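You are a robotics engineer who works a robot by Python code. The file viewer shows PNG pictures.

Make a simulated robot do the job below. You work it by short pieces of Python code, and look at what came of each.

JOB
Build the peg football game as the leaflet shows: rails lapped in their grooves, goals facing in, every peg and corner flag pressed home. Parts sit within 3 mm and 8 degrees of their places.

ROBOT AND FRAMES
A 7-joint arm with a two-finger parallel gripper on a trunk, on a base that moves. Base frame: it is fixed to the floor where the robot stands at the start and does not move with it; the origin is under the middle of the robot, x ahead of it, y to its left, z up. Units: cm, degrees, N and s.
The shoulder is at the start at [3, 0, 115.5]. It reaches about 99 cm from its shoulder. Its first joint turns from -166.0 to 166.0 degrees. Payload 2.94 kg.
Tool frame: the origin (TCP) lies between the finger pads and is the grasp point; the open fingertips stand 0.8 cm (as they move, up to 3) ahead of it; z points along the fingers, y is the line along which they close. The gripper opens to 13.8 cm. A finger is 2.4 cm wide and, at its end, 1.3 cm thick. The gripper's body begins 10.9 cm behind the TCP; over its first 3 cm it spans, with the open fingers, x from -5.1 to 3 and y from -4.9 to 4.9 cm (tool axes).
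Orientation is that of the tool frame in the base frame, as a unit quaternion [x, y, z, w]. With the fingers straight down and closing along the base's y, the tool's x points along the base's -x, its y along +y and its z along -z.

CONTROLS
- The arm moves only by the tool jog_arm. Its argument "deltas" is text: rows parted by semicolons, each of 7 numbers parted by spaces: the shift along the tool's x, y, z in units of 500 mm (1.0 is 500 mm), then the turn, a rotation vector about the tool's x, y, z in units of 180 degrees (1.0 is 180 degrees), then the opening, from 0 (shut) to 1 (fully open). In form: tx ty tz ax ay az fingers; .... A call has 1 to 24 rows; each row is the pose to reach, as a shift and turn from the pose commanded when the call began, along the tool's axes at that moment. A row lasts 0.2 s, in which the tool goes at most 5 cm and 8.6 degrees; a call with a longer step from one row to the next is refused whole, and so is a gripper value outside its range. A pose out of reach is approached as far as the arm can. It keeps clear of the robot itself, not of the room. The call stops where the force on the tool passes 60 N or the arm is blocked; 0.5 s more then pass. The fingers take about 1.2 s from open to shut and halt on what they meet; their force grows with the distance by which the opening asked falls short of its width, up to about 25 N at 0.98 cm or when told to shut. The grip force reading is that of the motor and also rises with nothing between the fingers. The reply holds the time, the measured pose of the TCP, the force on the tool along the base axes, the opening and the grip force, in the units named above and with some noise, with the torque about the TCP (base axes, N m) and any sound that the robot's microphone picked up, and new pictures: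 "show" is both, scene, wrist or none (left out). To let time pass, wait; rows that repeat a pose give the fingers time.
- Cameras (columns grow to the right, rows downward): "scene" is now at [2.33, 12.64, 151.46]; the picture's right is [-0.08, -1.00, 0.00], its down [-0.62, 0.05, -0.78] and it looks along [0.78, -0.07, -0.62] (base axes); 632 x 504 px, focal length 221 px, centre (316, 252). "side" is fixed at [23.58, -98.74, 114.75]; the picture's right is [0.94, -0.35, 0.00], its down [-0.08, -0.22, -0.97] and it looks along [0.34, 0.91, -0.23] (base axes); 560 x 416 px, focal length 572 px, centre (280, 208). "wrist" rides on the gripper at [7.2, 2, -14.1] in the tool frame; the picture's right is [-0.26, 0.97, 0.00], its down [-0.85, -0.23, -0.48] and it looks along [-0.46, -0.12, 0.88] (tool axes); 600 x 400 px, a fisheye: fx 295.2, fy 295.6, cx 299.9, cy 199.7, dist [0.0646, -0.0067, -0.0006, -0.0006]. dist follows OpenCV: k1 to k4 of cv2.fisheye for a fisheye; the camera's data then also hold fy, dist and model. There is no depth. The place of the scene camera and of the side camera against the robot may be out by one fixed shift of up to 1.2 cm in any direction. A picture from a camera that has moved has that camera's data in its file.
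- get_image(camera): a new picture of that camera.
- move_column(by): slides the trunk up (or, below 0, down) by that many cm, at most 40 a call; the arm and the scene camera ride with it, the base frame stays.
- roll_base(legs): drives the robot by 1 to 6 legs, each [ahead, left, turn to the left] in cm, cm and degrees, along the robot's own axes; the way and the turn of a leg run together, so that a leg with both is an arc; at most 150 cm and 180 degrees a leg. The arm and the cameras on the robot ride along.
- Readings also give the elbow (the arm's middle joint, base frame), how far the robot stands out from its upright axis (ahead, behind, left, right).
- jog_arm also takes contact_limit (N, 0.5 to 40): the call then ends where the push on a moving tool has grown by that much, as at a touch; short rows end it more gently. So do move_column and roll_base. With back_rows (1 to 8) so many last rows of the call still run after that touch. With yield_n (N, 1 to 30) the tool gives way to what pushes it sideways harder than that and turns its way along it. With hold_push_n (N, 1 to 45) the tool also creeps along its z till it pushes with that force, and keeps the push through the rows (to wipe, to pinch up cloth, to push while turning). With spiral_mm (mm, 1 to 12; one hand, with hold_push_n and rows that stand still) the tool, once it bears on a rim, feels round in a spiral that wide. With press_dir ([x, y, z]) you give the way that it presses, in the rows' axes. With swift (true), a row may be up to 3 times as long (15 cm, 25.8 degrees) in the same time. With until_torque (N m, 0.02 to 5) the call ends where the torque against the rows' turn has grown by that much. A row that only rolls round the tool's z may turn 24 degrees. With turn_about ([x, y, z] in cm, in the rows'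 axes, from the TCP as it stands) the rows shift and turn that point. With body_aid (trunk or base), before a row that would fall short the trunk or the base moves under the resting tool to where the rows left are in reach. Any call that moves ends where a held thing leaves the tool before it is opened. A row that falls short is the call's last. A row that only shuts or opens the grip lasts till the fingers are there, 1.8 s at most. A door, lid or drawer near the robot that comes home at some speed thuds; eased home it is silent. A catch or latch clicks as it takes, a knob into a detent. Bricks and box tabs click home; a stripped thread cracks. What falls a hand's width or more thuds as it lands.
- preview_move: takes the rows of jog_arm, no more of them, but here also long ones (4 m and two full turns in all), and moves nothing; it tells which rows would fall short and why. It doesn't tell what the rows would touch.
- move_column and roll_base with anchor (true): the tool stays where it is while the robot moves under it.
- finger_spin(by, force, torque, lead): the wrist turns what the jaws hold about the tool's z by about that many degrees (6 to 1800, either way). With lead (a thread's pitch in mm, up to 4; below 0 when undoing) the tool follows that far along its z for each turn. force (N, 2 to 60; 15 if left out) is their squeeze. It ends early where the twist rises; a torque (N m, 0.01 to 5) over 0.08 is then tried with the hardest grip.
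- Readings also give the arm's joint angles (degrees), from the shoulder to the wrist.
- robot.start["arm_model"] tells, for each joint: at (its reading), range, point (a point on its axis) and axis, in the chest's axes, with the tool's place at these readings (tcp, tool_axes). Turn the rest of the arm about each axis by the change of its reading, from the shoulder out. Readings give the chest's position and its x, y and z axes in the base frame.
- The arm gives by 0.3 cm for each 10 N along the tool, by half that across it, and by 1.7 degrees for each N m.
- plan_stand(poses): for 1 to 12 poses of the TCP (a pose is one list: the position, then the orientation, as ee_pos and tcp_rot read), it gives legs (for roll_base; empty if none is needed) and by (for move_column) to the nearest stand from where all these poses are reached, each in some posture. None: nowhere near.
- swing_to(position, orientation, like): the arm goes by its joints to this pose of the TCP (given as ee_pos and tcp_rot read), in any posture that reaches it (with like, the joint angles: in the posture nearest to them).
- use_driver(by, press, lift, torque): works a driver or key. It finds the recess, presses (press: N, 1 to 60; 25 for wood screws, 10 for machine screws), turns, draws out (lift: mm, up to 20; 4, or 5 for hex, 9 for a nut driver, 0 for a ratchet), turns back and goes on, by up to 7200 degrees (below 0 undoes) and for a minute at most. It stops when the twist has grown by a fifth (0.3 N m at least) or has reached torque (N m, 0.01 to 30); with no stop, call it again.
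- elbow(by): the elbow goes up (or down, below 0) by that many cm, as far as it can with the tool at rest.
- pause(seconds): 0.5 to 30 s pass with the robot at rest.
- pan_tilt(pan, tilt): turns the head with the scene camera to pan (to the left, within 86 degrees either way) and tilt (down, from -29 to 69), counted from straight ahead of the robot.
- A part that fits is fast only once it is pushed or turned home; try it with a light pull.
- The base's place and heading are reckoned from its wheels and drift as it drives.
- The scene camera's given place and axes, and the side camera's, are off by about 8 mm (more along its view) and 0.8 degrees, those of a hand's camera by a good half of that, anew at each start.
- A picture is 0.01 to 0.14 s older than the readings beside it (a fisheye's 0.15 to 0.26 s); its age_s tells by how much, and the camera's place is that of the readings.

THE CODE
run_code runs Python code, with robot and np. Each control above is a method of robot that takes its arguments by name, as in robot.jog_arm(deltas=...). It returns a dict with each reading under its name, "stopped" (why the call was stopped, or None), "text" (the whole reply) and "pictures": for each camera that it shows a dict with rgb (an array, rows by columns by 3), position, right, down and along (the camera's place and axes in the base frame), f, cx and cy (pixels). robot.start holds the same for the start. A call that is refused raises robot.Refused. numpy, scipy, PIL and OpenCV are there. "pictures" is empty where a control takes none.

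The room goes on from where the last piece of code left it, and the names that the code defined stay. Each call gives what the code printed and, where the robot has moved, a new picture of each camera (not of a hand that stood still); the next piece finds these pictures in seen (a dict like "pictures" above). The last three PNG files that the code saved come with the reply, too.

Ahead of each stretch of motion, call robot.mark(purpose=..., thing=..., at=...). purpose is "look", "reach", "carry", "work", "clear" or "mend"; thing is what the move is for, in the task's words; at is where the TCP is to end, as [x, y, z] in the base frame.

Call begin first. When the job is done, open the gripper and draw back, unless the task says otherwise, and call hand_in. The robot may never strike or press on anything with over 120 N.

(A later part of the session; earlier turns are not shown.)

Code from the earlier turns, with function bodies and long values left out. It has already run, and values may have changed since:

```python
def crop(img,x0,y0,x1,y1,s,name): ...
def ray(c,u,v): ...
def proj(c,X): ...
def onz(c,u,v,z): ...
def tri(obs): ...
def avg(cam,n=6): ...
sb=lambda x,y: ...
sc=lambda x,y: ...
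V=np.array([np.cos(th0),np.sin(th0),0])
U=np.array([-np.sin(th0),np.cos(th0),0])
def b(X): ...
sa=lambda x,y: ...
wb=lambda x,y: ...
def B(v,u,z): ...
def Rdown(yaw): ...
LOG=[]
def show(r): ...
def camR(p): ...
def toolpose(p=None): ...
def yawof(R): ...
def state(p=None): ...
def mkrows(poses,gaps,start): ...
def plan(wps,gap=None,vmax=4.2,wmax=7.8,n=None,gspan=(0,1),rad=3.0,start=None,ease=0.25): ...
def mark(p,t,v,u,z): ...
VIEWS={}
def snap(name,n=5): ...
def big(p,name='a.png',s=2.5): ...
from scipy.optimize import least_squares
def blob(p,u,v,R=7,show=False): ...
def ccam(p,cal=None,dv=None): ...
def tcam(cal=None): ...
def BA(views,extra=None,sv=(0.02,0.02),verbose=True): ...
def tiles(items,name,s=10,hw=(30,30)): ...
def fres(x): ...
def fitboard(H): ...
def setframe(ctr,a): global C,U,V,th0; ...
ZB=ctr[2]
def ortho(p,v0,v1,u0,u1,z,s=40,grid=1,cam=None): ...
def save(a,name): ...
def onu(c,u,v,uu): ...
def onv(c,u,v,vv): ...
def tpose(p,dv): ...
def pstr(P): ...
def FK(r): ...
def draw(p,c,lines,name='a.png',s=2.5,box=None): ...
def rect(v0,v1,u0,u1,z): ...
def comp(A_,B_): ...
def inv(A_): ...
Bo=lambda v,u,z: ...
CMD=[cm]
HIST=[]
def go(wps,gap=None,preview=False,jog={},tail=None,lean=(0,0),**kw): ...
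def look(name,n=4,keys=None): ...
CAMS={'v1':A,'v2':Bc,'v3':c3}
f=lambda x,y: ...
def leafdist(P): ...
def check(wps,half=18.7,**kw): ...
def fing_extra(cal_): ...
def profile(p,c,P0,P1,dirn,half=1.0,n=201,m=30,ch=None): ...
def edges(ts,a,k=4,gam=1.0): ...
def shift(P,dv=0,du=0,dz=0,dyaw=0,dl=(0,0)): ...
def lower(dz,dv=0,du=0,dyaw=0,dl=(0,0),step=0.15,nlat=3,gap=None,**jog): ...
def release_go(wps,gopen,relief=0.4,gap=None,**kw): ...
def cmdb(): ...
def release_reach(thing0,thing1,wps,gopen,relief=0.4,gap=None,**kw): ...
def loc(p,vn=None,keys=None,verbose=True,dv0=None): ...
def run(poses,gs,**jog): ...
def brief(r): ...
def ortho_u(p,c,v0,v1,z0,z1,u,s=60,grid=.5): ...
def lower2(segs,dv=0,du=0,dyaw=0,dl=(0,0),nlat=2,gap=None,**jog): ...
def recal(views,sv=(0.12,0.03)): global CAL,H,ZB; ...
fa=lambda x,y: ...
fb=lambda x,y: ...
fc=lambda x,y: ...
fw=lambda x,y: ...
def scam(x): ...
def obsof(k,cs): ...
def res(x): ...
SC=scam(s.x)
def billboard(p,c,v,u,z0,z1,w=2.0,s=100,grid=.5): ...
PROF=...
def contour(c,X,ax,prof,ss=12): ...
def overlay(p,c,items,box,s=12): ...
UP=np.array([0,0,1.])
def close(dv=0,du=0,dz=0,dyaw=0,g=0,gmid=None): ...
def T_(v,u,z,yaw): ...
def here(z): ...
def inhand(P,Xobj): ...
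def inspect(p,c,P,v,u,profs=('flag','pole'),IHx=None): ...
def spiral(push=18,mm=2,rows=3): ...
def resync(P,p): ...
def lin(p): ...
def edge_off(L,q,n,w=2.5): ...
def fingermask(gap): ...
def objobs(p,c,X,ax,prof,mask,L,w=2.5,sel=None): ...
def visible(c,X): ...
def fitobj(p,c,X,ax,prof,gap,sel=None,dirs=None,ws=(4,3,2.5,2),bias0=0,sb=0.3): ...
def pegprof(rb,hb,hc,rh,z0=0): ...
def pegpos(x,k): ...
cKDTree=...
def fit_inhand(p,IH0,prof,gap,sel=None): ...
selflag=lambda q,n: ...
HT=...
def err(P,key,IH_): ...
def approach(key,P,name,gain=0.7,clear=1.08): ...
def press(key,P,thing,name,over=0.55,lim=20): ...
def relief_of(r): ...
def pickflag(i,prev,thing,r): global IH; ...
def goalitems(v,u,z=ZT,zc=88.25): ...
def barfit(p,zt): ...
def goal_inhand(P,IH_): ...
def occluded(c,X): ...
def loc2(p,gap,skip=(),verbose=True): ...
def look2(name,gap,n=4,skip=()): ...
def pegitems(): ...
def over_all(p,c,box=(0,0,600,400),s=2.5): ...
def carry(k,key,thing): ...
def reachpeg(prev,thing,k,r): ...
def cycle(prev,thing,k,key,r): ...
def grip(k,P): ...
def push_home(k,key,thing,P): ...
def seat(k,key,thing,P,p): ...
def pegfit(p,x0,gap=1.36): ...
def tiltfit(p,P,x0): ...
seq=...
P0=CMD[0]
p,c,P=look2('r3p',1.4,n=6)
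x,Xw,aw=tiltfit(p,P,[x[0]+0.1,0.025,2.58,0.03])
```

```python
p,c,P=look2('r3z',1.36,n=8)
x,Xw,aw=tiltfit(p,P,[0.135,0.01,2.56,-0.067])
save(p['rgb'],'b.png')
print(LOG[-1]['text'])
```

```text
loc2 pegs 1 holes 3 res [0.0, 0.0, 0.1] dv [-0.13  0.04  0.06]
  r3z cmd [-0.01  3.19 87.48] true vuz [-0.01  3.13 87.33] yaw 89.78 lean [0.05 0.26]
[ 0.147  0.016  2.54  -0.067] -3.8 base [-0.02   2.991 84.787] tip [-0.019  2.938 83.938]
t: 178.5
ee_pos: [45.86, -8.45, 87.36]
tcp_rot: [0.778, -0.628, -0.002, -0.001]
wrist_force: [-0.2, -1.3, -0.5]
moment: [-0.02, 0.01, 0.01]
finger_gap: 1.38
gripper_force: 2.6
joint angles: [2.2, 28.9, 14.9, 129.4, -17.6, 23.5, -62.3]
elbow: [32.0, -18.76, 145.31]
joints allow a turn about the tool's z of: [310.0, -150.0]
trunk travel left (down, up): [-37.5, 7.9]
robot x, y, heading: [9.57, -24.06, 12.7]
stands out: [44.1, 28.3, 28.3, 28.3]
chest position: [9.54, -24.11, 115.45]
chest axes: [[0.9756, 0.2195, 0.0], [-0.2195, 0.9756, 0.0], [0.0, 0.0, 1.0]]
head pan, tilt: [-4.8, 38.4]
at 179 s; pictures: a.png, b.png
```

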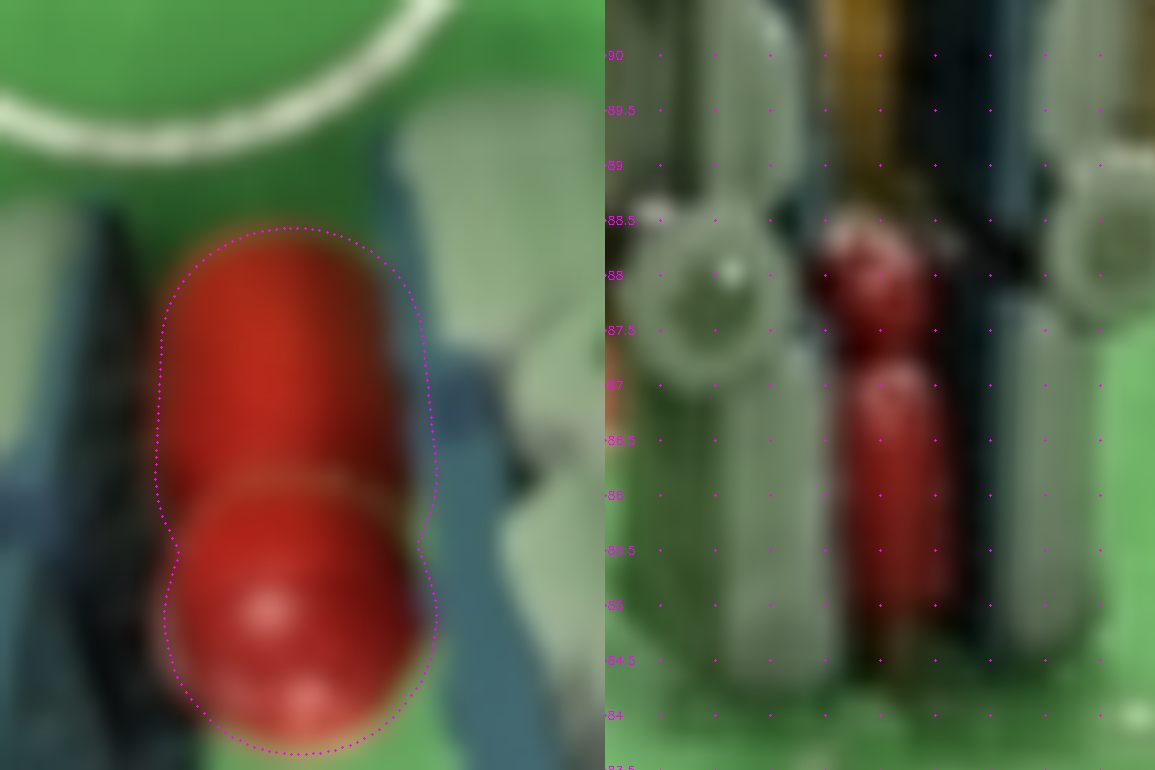

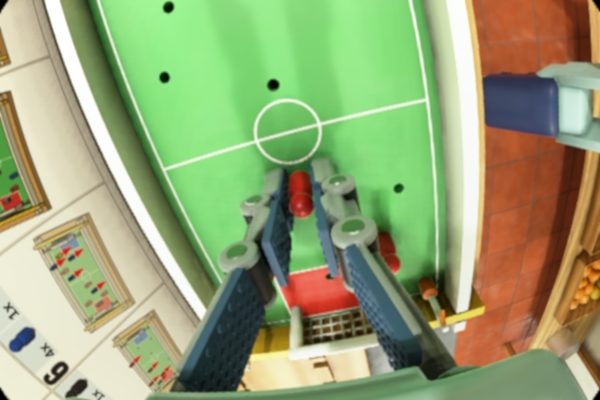

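```python
mark('mend','red peg',0,2.95,87.35)
r=lower2([(0.001,0.0005)],du=-0.22,nlat=2)
p,c,P=look2('r3y',1.36,n=8)
x,Xw,aw=tiltfit(p,P,[0.135,0.01,2.56,-0.03])
```

```text
t 179.2 ee [ 0.09  3.04 87.39] F [-1.2, 0.3, 0.5] M [0.04, 0.02, 0.03] gap 1.38 grip 2.7 q [2.8, 28.8, 15.1, 129.5, -17.5, 23.3, -62.9]
loc2 pegs 1 holes 3 res [0.1, 0.1, 0.1] dv [-0.12  0.12  0.08]
  r3y cmd [-0.01  2.97 87.48] true vuz [ 0.01  3.07 87.35] yaw 89.85 lean [0.07 0.57]
[ 0.131  0.014  2.558 -0.044] -2.5 base [-0.002  2.965 84.793] tip [-0.001  2.936 83.944]
at 179 s; pictures: scene, wrist, side, a.png
```

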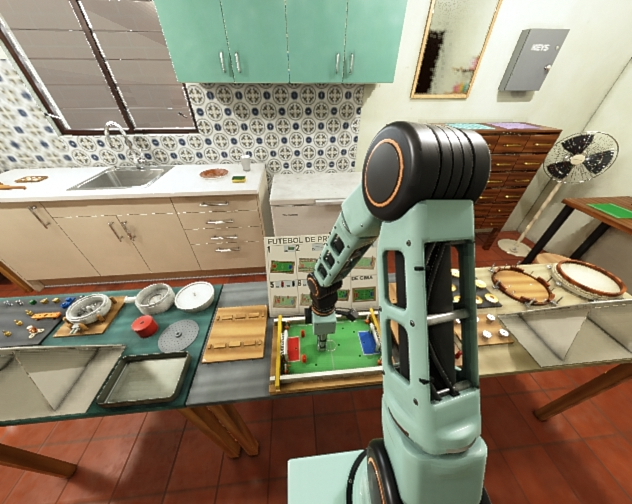

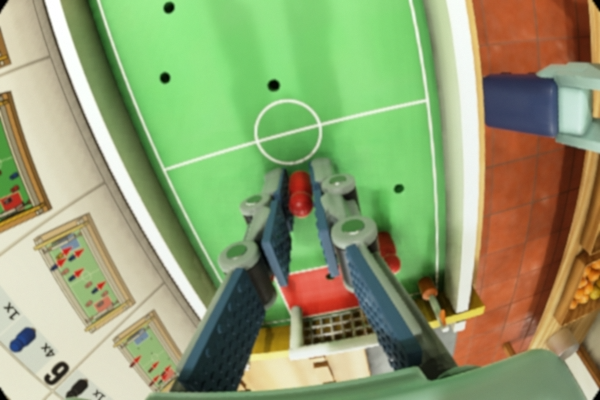

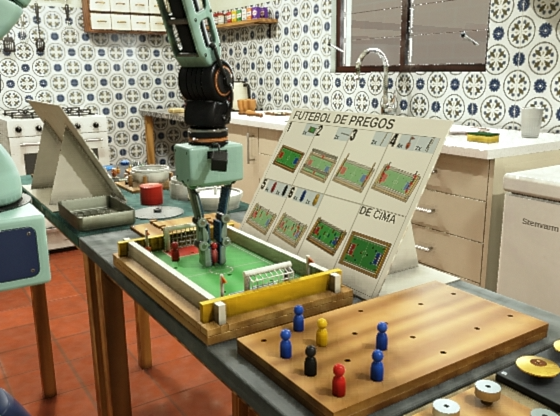

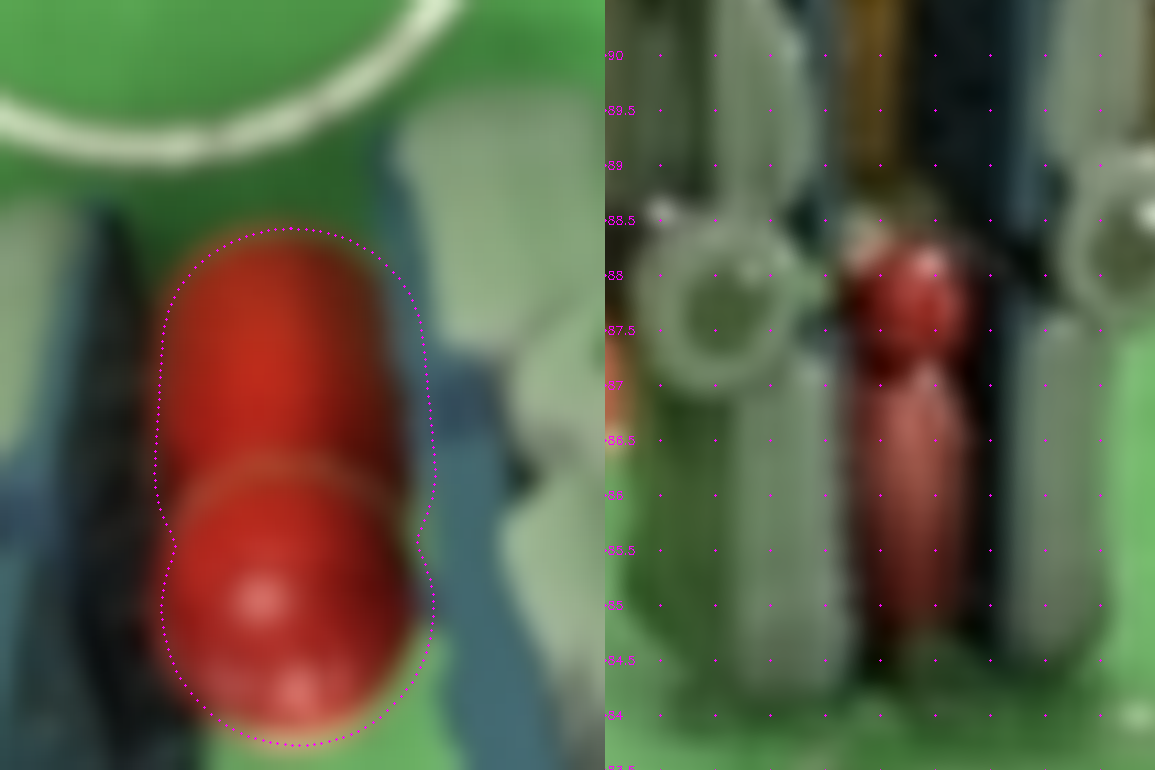

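```python
for r_ in LOG[-26:]:
    print(r_['t'],np.round(b(r_['ee_pos']),2),r_['wrist_force'],r_['finger_gap'],r_['gripper_force'],r_['stopped'],[l for l in r_['text'].split('\n') if 'heard' in l])
for h in HIST[-16:]:
    print(h[0],np.round(b(h[1][0]),2),pstr(h[2]),h[3]['t'])
print(PROF['peg'])
```

```text
136.4 [-0.03 14.23 89.46] [1.3, -0.7, 18.1] 7.66 24.7 None []
137.1 [ 0.14 13.97 89.17] [0.1, 0.7, 0.0] 8.55 0.0 None []
140.7 [  3.33 -29.64  87.27] [0.0, 0.0, -0.2] 2.61 0.0 None []
141.4 [  3.34 -29.49  87.41] [0.1, 0.3, 0.3] 1.38 24.9 None []
144.8 [ 4.28  8.83 89.21] [0.1, -0.3, 0.3] 1.38 25.1 None []
145.6 [ 4.29  8.94 88.6 ] [-1.4, -0.8, -1.0] 1.38 24.3 None []
148.3 [ 4.19  8.78 87.77] [-1.4, -0.3, 12.6] 1.38 25.1 None ['heard: snap']
149.1 [ 4.18  8.67 87.46] [-0.3, 0.0, -0.1] 2.14 0.1 None []
152.4 [ -7.08 -24.83  87.52] [-0.6, -0.4, 1.1] 2.55 0.1 None []
153.5 [ -7.14 -24.66  87.42] [0.7, 0.7, 0.2] 1.41 24.7 None []
156.6 [-4.1   8.89 89.09] [0.0, 0.0, 0.3] 1.41 24.8 None []
157.4 [-4.17  8.72 88.75] [0.2, 0.1, -0.1] 1.41 24.7 None []
160.3 [-4.1   8.95 87.57] [-1.0, -0.4, 14.0] 1.41 24.6 None ['heard: snap']
161.0 [-4.15  8.97 87.38] [0.4, -0.2, 0.7] 2.15 0.8 None []
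164.5 [ -1.86 -34.42  87.27] [0.4, 0.1, 0.3] 2.57 0.0 None []
165.2 [ -2.05 -34.23  87.43] [0.2, -0.6, 0.7] 1.38 24.3 None []
168.6 [ 0.07  2.61 88.84] [-0.4, 0.2, 0.8] 1.38 24.6 None []
169.2 [ 0.13  2.67 88.96] [-0.2, -0.8, 0.3] 1.38 25.1 None []
172.3 [ 0.23  3.01 87.59] [0.8, -2.5, 13.6] 1.38 25.4 None []
173.2 [ 0.1   2.83 88.33] [0.2, 1.0, -1.0] 1.38 24.7 None []
173.9 [-0.22  2.59 88.04] [0.5, 0.3, 0.2] 1.38 25.2 None []
174.6 [-0.01  2.63 87.89] [0.1, 0.4, -0.4] 1.38 25.1 None []
176.3 [ 0.08  2.69 87.45] [0.1, -6.7, 3.8] 1.38 25.2 None []
177.8 [-0.04  3.09 87.47] [-0.8, -1.3, 1.4] 1.38 3.0 None []
178.5 [ 0.04  3.41 87.36] [-0.2, -1.3, -0.5] 1.38 2.6 None []
179.2 [ 0.09  3.04 87.39] [-1.2, 0.3, 0.5] 1.38 2.7 None []
r1h [-4.21  8.8  89.19] vuz [-4.1   8.74 89.25] yaw 89.86 lean [0.25 0.31] 156.6
r1i [-4.3   8.87 88.84] vuz [-4.23  8.79 88.83] yaw 89.88 lean [0.31 0.22] 157.4
r1j [-4.33  8.92 87.17] vuz [-4.23  8.86 87.56] yaw 89.97 lean [0.42 0.32] 160.3
r3a [ -2.02 -34.36  87.57] vuz [ -1.89 -34.43  87.33] yaw 89.92 lean [0.13 0.5 ] 164.5
r3g [ -2.14 -34.32  87.69] vuz [ -2.03 -34.28  87.29] yaw 89.88 lean [0.16 0.38] 165.2
r3h [-0.    2.8  89.12] vuz [-0.02  2.43 88.89] yaw 89.92 lean [0.21 0.42] 168.6
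r3i [ 0.01  2.94 88.97] vuz [-0.03  2.61 88.81] yaw 89.87 lean [0.23 0.51] 169.2
r3j [ 0.05  3.15 87.22] vuz [ 0.11  2.96 87.72] yaw 89.76 lean [0.43 0.42] 172.3
r3k [-0.06  2.77 88.32] vuz [ 0.1   2.96 88.17] yaw 89.96 lean [0.27 0.37] 173.2
r3l [-0.18  2.57 88.07] vuz [-0.12  2.58 88.12] yaw 89.81 lean [0.21 0.34] 173.9
r3m [-0.06  2.61 87.92] vuz [-0.06  2.54 87.94] yaw 89.90 lean [0.19 0.46] 174.6
r3n [-0.01  2.91 87.42] vuz [ 0.01  2.66 87.44] yaw 89.78 lean [0.15 0.16] 176.3
r3o [-0.01  3.03 87.45] vuz [ 0.03  2.92 87.38] yaw 89.80 lean [0.07 0.27] 177.8
r3p [-0.01  3.19 87.48] vuz [-0.01  3.13 87.33] yaw 89.78 lean [0.05 0.26] 178.5
r3z [-0.01  3.19 87.48] vuz [-0.01  3.13 87.33] yaw 89.78 lean [0.05 0.26] 178.5
r3y [-0.01  2.97 87.48] vuz [ 0.01  3.07 87.35] yaw 89.85 lean [0.07 0.57] 179.2
[(np.float64(-0.1466924311002255), np.float64(0.6269599535866804)), (np.float64(-0.0666924311002255), np.float64(0.7069599535866804)), (np.float64(1.3742043959804544), np.float64(0.7069599535866804)), (np.float64(1.7742043959804543), np.float64(0.6069599535866804)), (np.float64(2.0742043959804546), np.float64(0.4469599535866804)), (np.float64(2.2242043959804545), 0.3), (np.float64(2.2213177993073745), np.float64(0.451811064033762)), (np.float64(2.353650196147754), np.float64(0.5533532835133268)), (np.float64(2.507754536193902), np.float64(0.6171853911809967)), (np.float64(2.6731288633411365), np.float64(0.6389573343867652)), (np.float64(2.838503190488371), np.float64(0.6171853911809967)), (np.float64(2.992607530534519), np.float64(0.5533532835133269)), (np.float64(3.1249399273748986), np.float64(0.4518110640337621)), (np.float64(3.2264821468544636), np.float64(0.3194786671933825)), (np.float64(3.290314254522133), np.float64(0.16537432714723477)), (np.float64(3.3120861977279015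), np.float64(7.82497054348477e-17))]
at 179 s; pictures: none, as the robot has not moved
```

```python
mark('mend','red peg',0,2.9,87.4)
P1=shift(CMD[0],du=-0.12)
r=run([P1,P1,P1],[1.22,1.22,1.8])
p,c,P=look2('r3x',1.8,n=8)
x,Xw,aw=tiltfit(p,P,[0.1,0.01,2.6,0.0])
```

```text
t 180.3 ee [-0.    2.81 87.32] F [0.2, -0.4, 0.6] M [0.02, -0.02, -0.01] gap 1.73 grip 0.1 q [3.0, 28.8, 15.0, 129.6, -17.6, 23.2, -63.0]
  >> mean force: [0.15, 0.35, -0.23]
loc2 pegs 1 holes 4 res [0.2, 0.4, 0.1, 0.0] dv [-0.13 -0.03 -0.02]
  r3x cmd [-0.01  2.85 87.48] true vuz [-0.01  2.79 87.31] yaw 89.87 lean [0.16 0.46]
[ 0.075 -0.087  2.587  0.06 ] 3.4 base [ 0.087  2.736 84.723] tip [ 0.09   2.794 83.875]
at 180 s; pictures: scene, wrist, side, a.png
```

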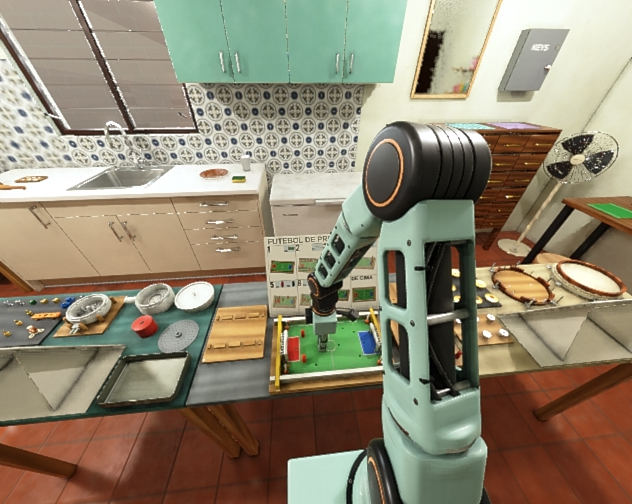

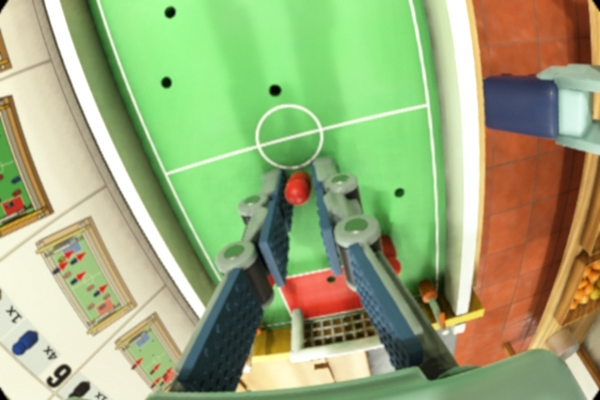

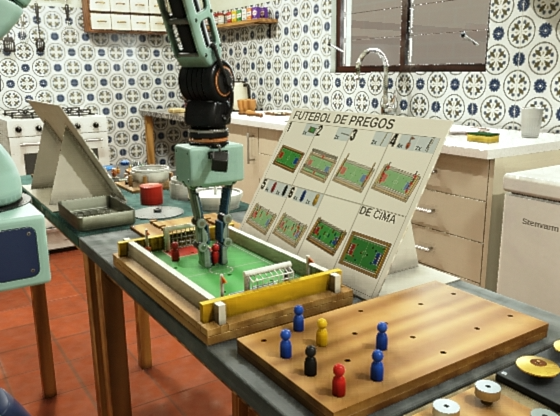

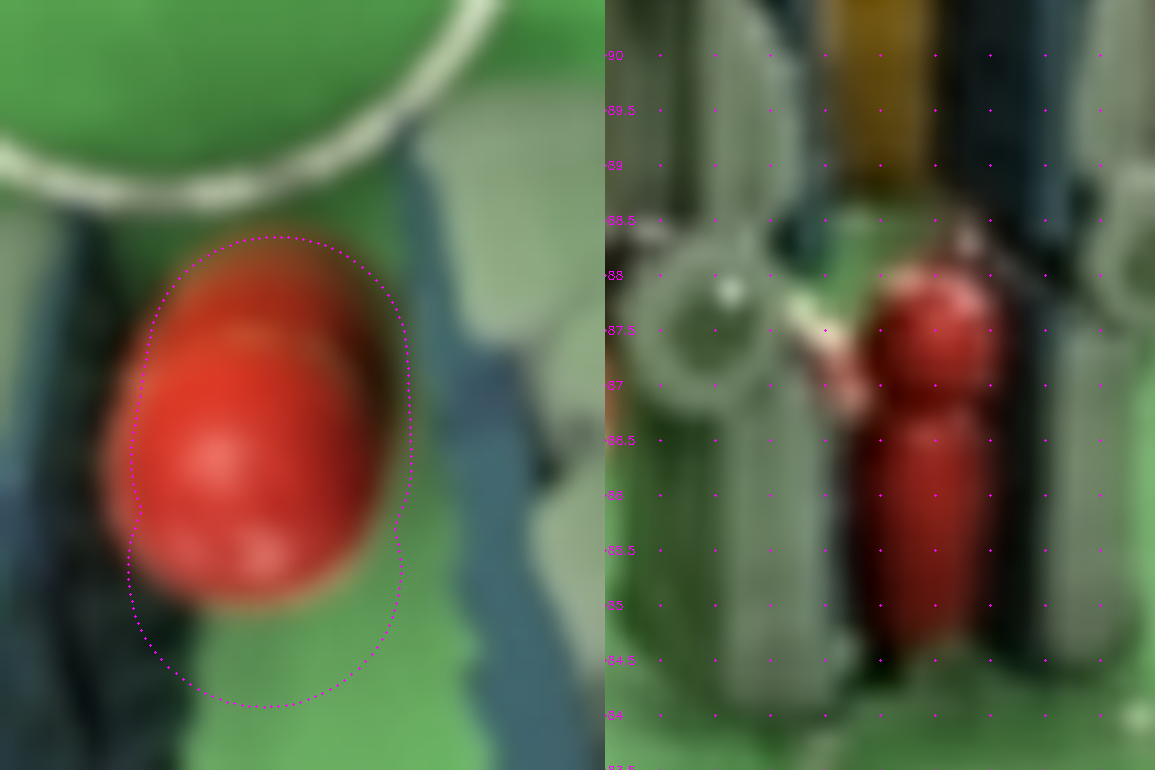

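```python
def freefit(p,c,key,x0,gap,fixz=None):
    L=lin(p);x=np.array(x0,float) # zbase, tv, tu (rad), dv,du at pitch level
    def model(x):
        ax=UP+x[1]*V+x[2]*U;ax=ax/np.linalg.norm(ax)
        X0=B(HT[key][0]+x[3],HT[key][1]+x[4],ZB);return X0+ax*(x[0]),ax
    for w in (4,3,2.5,2,2,2):
        X,ax=model(x);q,n=contour(c,X,ax,PROF['peg']);off,ok=edge_off(L,q,n,w)
        q,n,off=q[ok],n[ok],off[ok];J=np.zeros((len(q),5))
        for i,st in enumerate((.2,.04,.04,.1,.1)):
            x2=x.copy();x2[i]+=st;q2,n2=contour(c,*model(x2),PROF['peg']);j=cKDTree(q2).query(q)[1];J[:,i]=((q2[j]-q)*n2[j]).sum(1)/st
        s=least_squares(lambda dd:np.r_[(J@dd-off-0.15)/.4,(x[3:]+dd[3:])/.01,(x[0]+dd[0]-x0[0])/.03],np.zeros(5),loss='cauchy');x+=s.x
    return x,model(x)
p=avg('wrist',8);c=CAMS['r3x']
x,(Xm,axm)=freefit(p,c,'mL',[0.45,0.05,-0.15,0,0],1.8)
print(x,np.degrees(x[1:3]),b(Xm),b(Xm+2.67*axm))
a=overlay(p,c,[(Xm,axm,'peg')],(275,150,330,220),11)
D4=avg('side',10)
q0=proj(SC,B(0,2.8,86.5))[0];bx=(int(q0[0])-14,int(q0[1])-18,int(q0[0])+14,int(q0[1])+17)
a2=overlay(D4,SC,[(Xm,axm,'peg')],bx,22)
save(np.hstack([a,a2]),'a.png')
```

```text
[ 0.46  -0.011 -0.26   0.05   0.047] [ -0.619 -14.885] [ 0.046  2.732 84.749] [ 0.018  2.06  87.333]
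at 180 s; pictures: a.png
```

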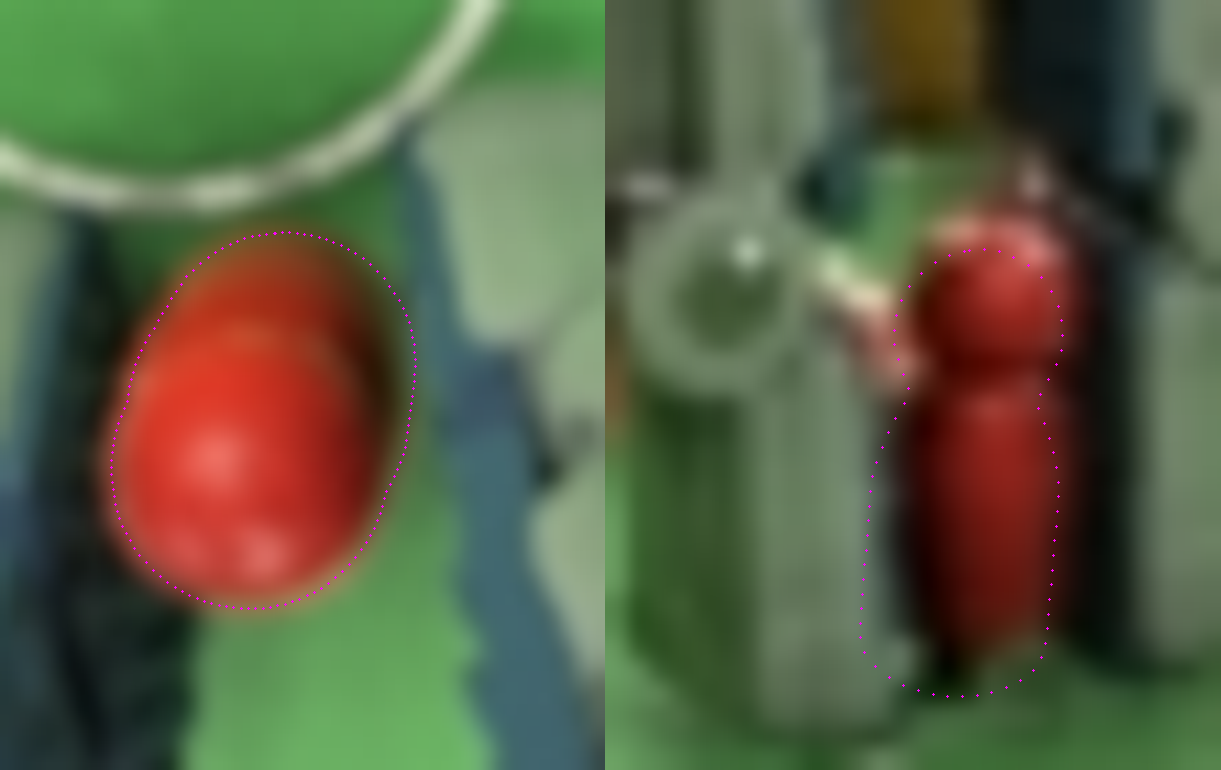

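```python
mark('mend','red peg',0,2.45,88.4)
r=lower2([(1.0,0.5)],du=-0.35,dv=0.02,nlat=2,gap=2.15)
p,c,P=look2('r3w',2.1,n=8)
x,(Xm,axm)=freefit(p,c,'mL',[0.55,0.0,-0.27,0,0],2.1)
print(x,np.degrees(x[1:3]),b(Xm),b(Xm+2.67*axm))
a=overlay(p,c,[(Xm,axm,'peg')],(275,145,330,215),11)
D4=avg('side',10)
a2=overlay(D4,SC,[(Xm,axm,'peg')],bx,22)
save(np.hstack([a,a2]),'a.png')
```

```text
t 181.2 ee [-0.08  2.52 88.38] F [-0.4, -0.5, 0.1] M [0.04, 0.01, 0.0] gap 2.15 grip 0.0 q [4.5, 27.3, 16.0, 129.8, -16.8, 24.6, -64.3]
loc2 pegs 0 holes 4 res [0.2, 0.1, 0.1, 0.1] dv [-0.13 -0.07 -0.18]
  r3w cmd [ 0.01  2.5  88.48] true vuz [-0.02  2.45 88.31] yaw 89.81 lean [0.1  0.35]
[ 0.554 -0.003 -0.252  0.022  0.024] [ -0.151 -14.44 ] [ 0.02   2.688 84.841] [ 0.014  2.036 87.43 ]
at 181 s; pictures: scene, wrist, side, a.png
```

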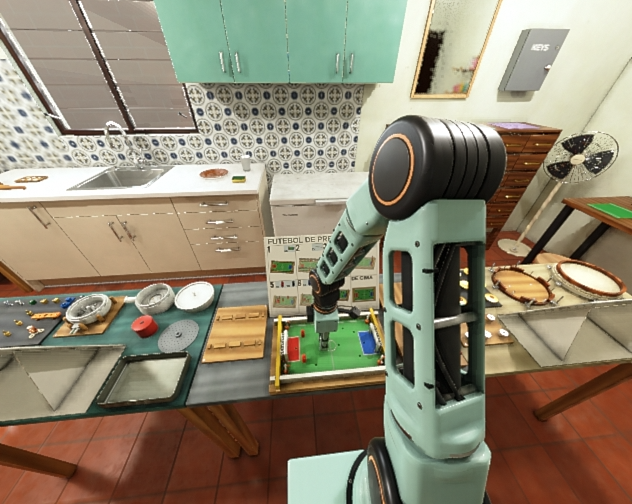

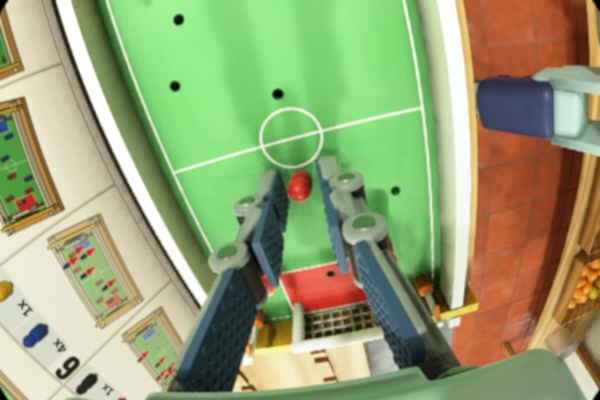

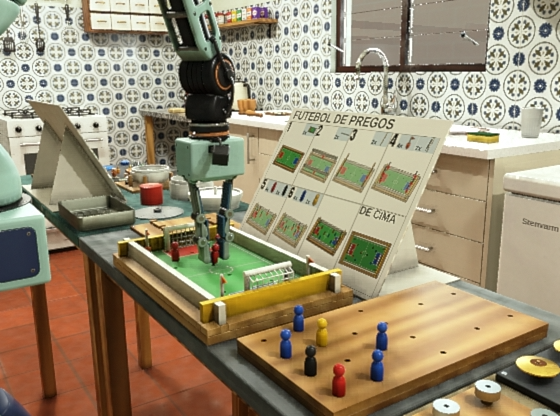

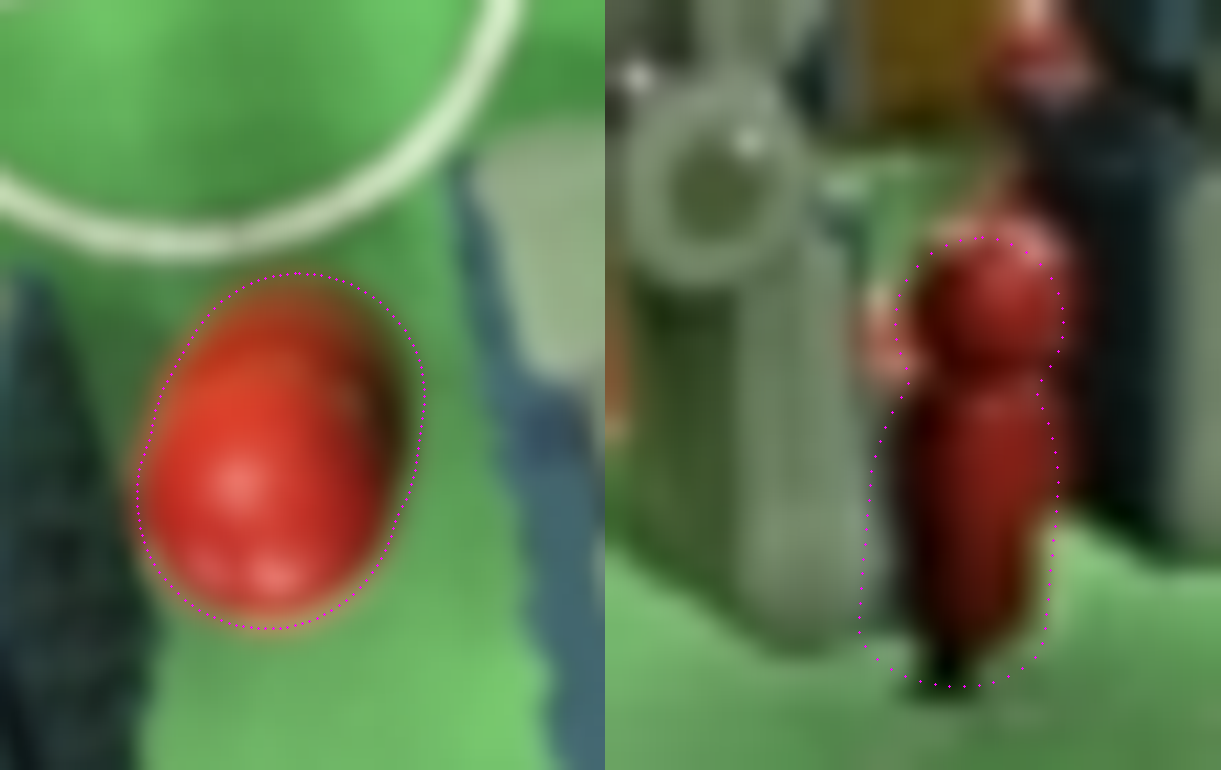

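```python
mark('mend','red peg',0,2.95,88.25)
P0=CMD[0]
ps=[P0,P0]+[shift(P0,dv=0.02,du=0.55*f,dz=-0.1*f) for f in (.34,.67,1)]
r=run(ps,[1.22]*5)
p,c,P=look2('r3v',1.36,n=8)
x,(Xm,axm)=freefit(p,c,'mL',[0.55,0.0,-0.05,0,0],2.1)
print(x,np.degrees(x[1:3]),b(Xm),b(Xm+2.67*axm),inhand(P,Xm))
a=overlay(p,c,[(Xm,axm,'peg')],(275,145,330,215),11)
D4=avg('side',10)
a2=overlay(D4,SC,[(Xm,axm,'peg')],bx,22)
save(np.hstack([a,a2]),'a.png')
```

```text
t 182.7 ee [ 0.07  3.13 88.36] F [-0.5, 0.1, 1.1] M [-0.01, 0.06, 0.0] gap 1.4 grip 3.2 q [3.5, 27.5, 16.0, 129.4, -16.8, 25.0, -63.4]
loc2 pegs 1 holes 4 res [0.2, 0.3, 0.1, 0.1] dv [-0.12  0.05  0.03]
  r3v cmd [ 0.03  3.05 88.38] true vuz [-0.02  3.01 88.3 ] yaw 89.90 lean [-0.01  0.34]
[-0.203  0.037  0.059 -0.153 -0.102] [2.1   3.387] [-0.16   2.686 84.102] [-0.062  2.843 86.765] [0.351 0.14  4.192]
at 183 s; pictures: scene, wrist, side, a.png
```

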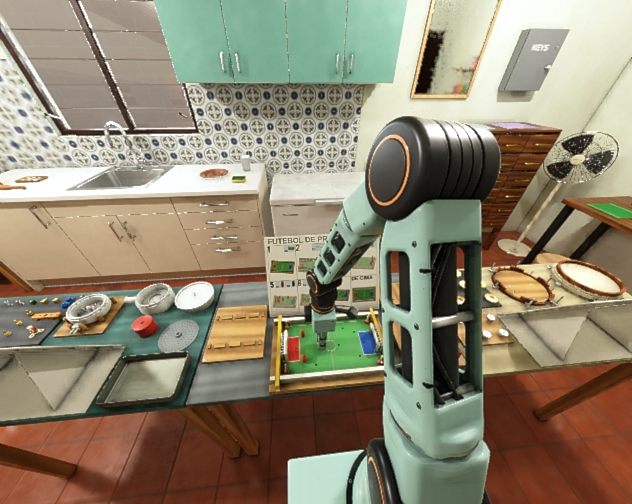

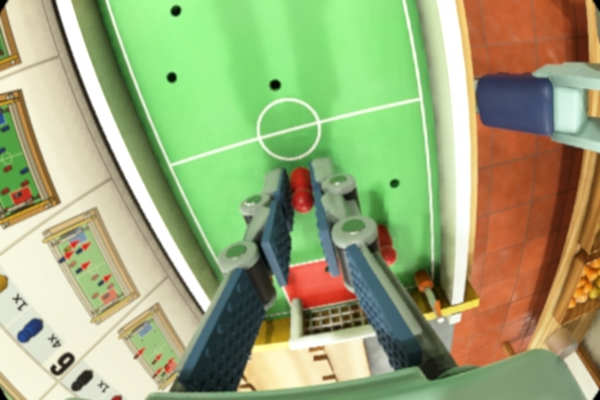

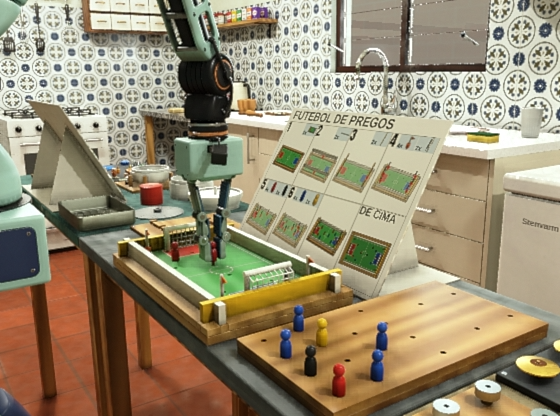

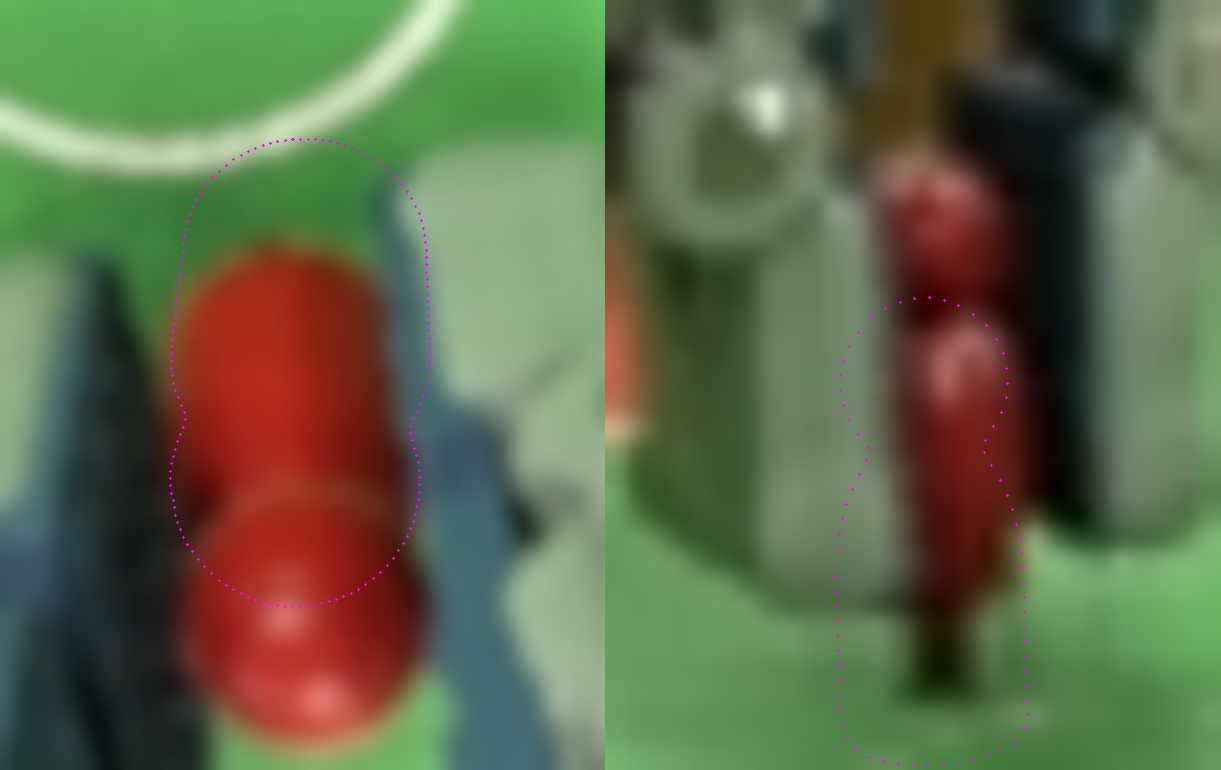

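```python
for z0 in (3.2,3.35):
    x,(Xm,axm)=pegfit(p,[0.05,0.02,z0,-0.07]);Xw=P[0]+P[1].apply(Xm);aw=P[1].apply(axm)
    print(x,np.degrees(x[3]).round(1),'base',b(Xw),'tip',b(Xw-0.85*aw))
a=overlay(p,tcam(),[(Xm,axm,'peg')],(275,145,330,215),11)
a2=overlay(D4,SC,[(Xw,aw,'peg')],bx,22)
pr=VIEWS['r1i'];xr,(Xr,axr)=pegfit(pr,[0.0,0.02,3.4,0.0]);print('ref',xr)
a3=overlay(pr,tcam(),[(Xr,axr,'peg')],(275,145,330,215),11)
save(np.hstack([a,a3,a2]),'a.png')
```

```text
[-0.09  -0.035  3.796 -0.144] -8.3 base [ 0.016  3.125 84.5  ] tip [ 0.016  3.008 83.658]
[ 0.033  0.025  3.447 -0.115] -6.6 base [-0.044  2.999 84.848] tip [-0.044  2.907 84.003]
ref [-0.211 -0.073  4.166 -0.067]
at 183 s; pictures: a.png
```

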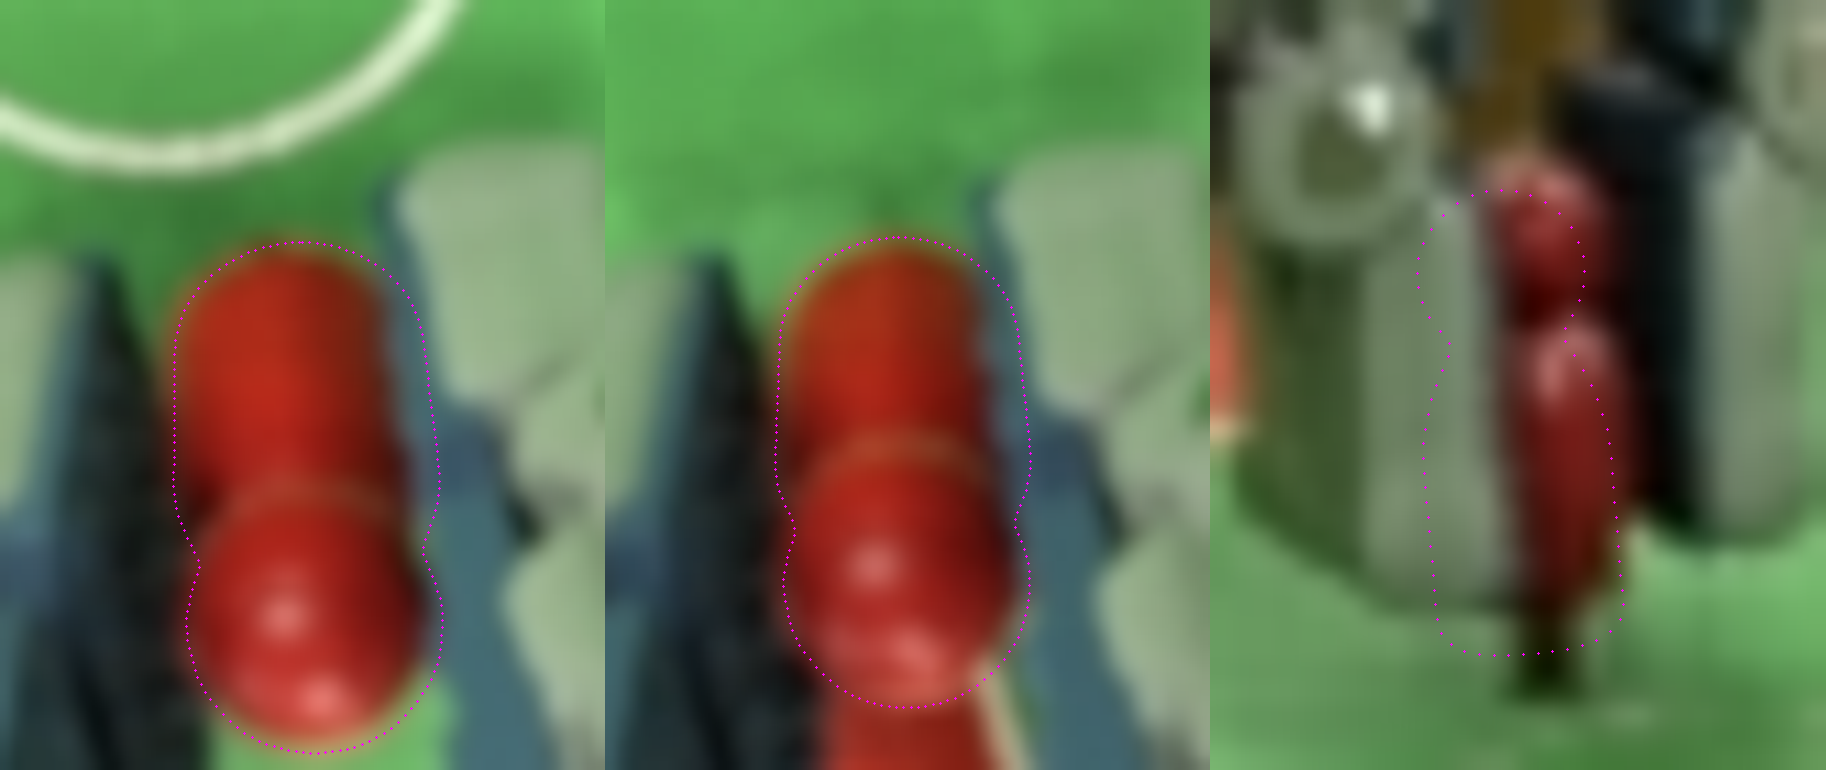

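```python
mark('mend','red peg',0,2.87,87.95)
r=lower2([(-0.1,0.051),(-0.27,0.135)],du=-0.17,nlat=2,gap=1.22)
p,c,P=look2('r3u',1.36,n=8)
x,(Xm,axm)=pegfit(p,[0.03,0.02,3.35,-0.02]);Xw=P[0]+P[1].apply(Xm);aw=P[1].apply(axm)
print(x,np.degrees(x[3]).round(1),'base',b(Xw),'tip',b(Xw-0.85*aw))
a=overlay(p,tcam(),[(Xm,axm,'peg')],(275,145,330,215),11)
D4=avg('side',10)
a2=overlay(D4,SC,[(Xw,aw,'peg')],bx,22)
save(np.hstack([a,a3,a2]),'a.png')
```

```text
t 183.8 ee [ 0.12  2.9  88.06] F [-0.7, -0.1, 2.5] M [0.01, 0.04, 0.01] gap 1.37 grip 3.4 q [3.5, 28.0, 15.8, 129.4, -17.0, 24.5, -63.4]
loc2 pegs 1 holes 4 res [0.2, 0.4, 0.0, 0.0] dv [-0.07 -0.09 -0.07]
  r3u cmd [ 0.03  2.88 88.01] true vuz [ 0.07  2.9  88.05] yaw 89.87 lean [-0.03  0.46]
[-0.054 -0.003  3.342 -0.071] -4.1 base [ 0.071  2.983 84.709] tip [ 0.071  2.93  83.861]
at 184 s; pictures: scene, wrist, side, a.png
```

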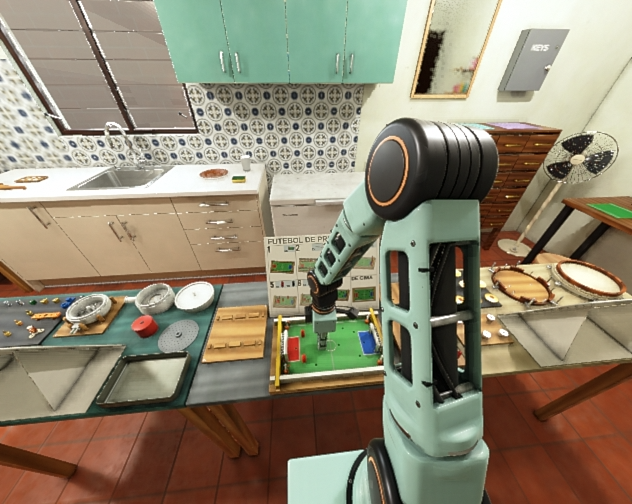

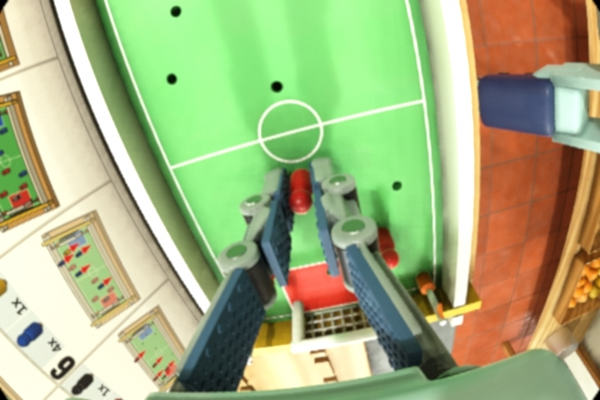

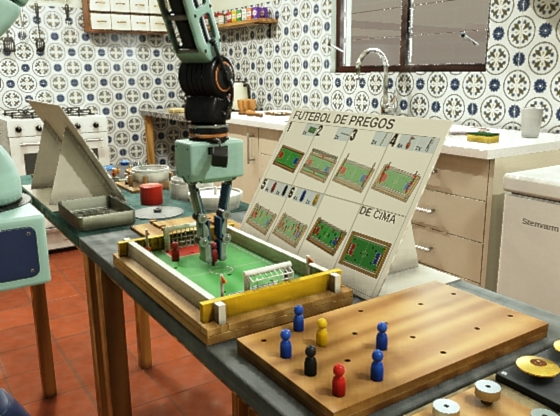

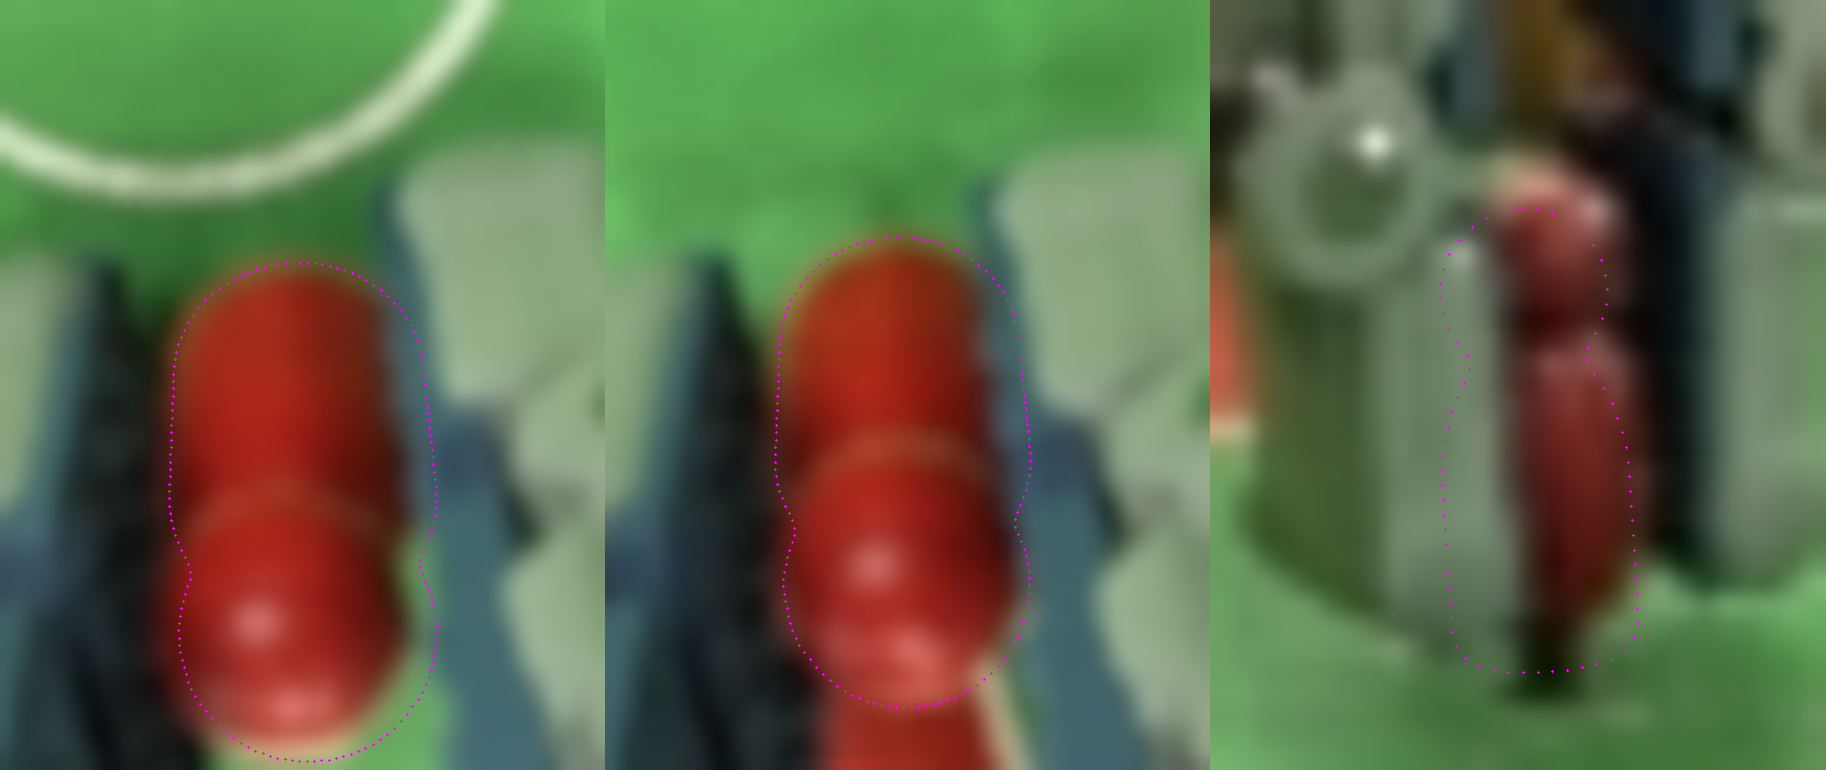

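```python
mark('mend','red peg',0,2.8,88.05)
r=lower2([(0.02,0.011)],du=-0.1,dv=-0.07,nlat=2,gap=1.22)
p,c,P=look2('r3t',1.36,n=8)
x,(Xm,axm)=pegfit(p,[0.03,0.02,3.15,-0.02]);Xw=P[0]+P[1].apply(Xm);aw=P[1].apply(axm)
print(x,np.degrees(x[3]).round(1),'base',b(Xw),'tip',b(Xw-0.85*aw))
a=overlay(p,tcam(),[(Xm,axm,'peg')],(275,145,330,215),11)
D4=avg('side',10)
a2=overlay(D4,SC,[(Xw,aw,'peg')],bx,22)
save(np.hstack([a,a3,a2]),'a.png')
```

```text
t 184.4 ee [ 0.02  2.82 88.12] F [-0.7, 1.1, 2.1] M [0.03, 0.02, 0.01] gap 1.37 grip 3.1 q [3.7, 28.0, 15.8, 129.5, -17.1, 24.3, -63.6]
loc2 pegs 1 holes 4 res [0.1, 0.5, 0.1, 0.1] dv [-0.01  0.09  0.03]
  r3t cmd [-0.04  2.78 88.03] true vuz [ 0.04  2.84 87.95] yaw 89.91 lean [0.08 0.45]
[-0.039  0.021  3.15  -0.04 ] -2.3 base [ 0.023  2.908 84.804] tip [ 0.024  2.881 83.955]
at 184 s; pictures: scene, wrist, side, a.png
```

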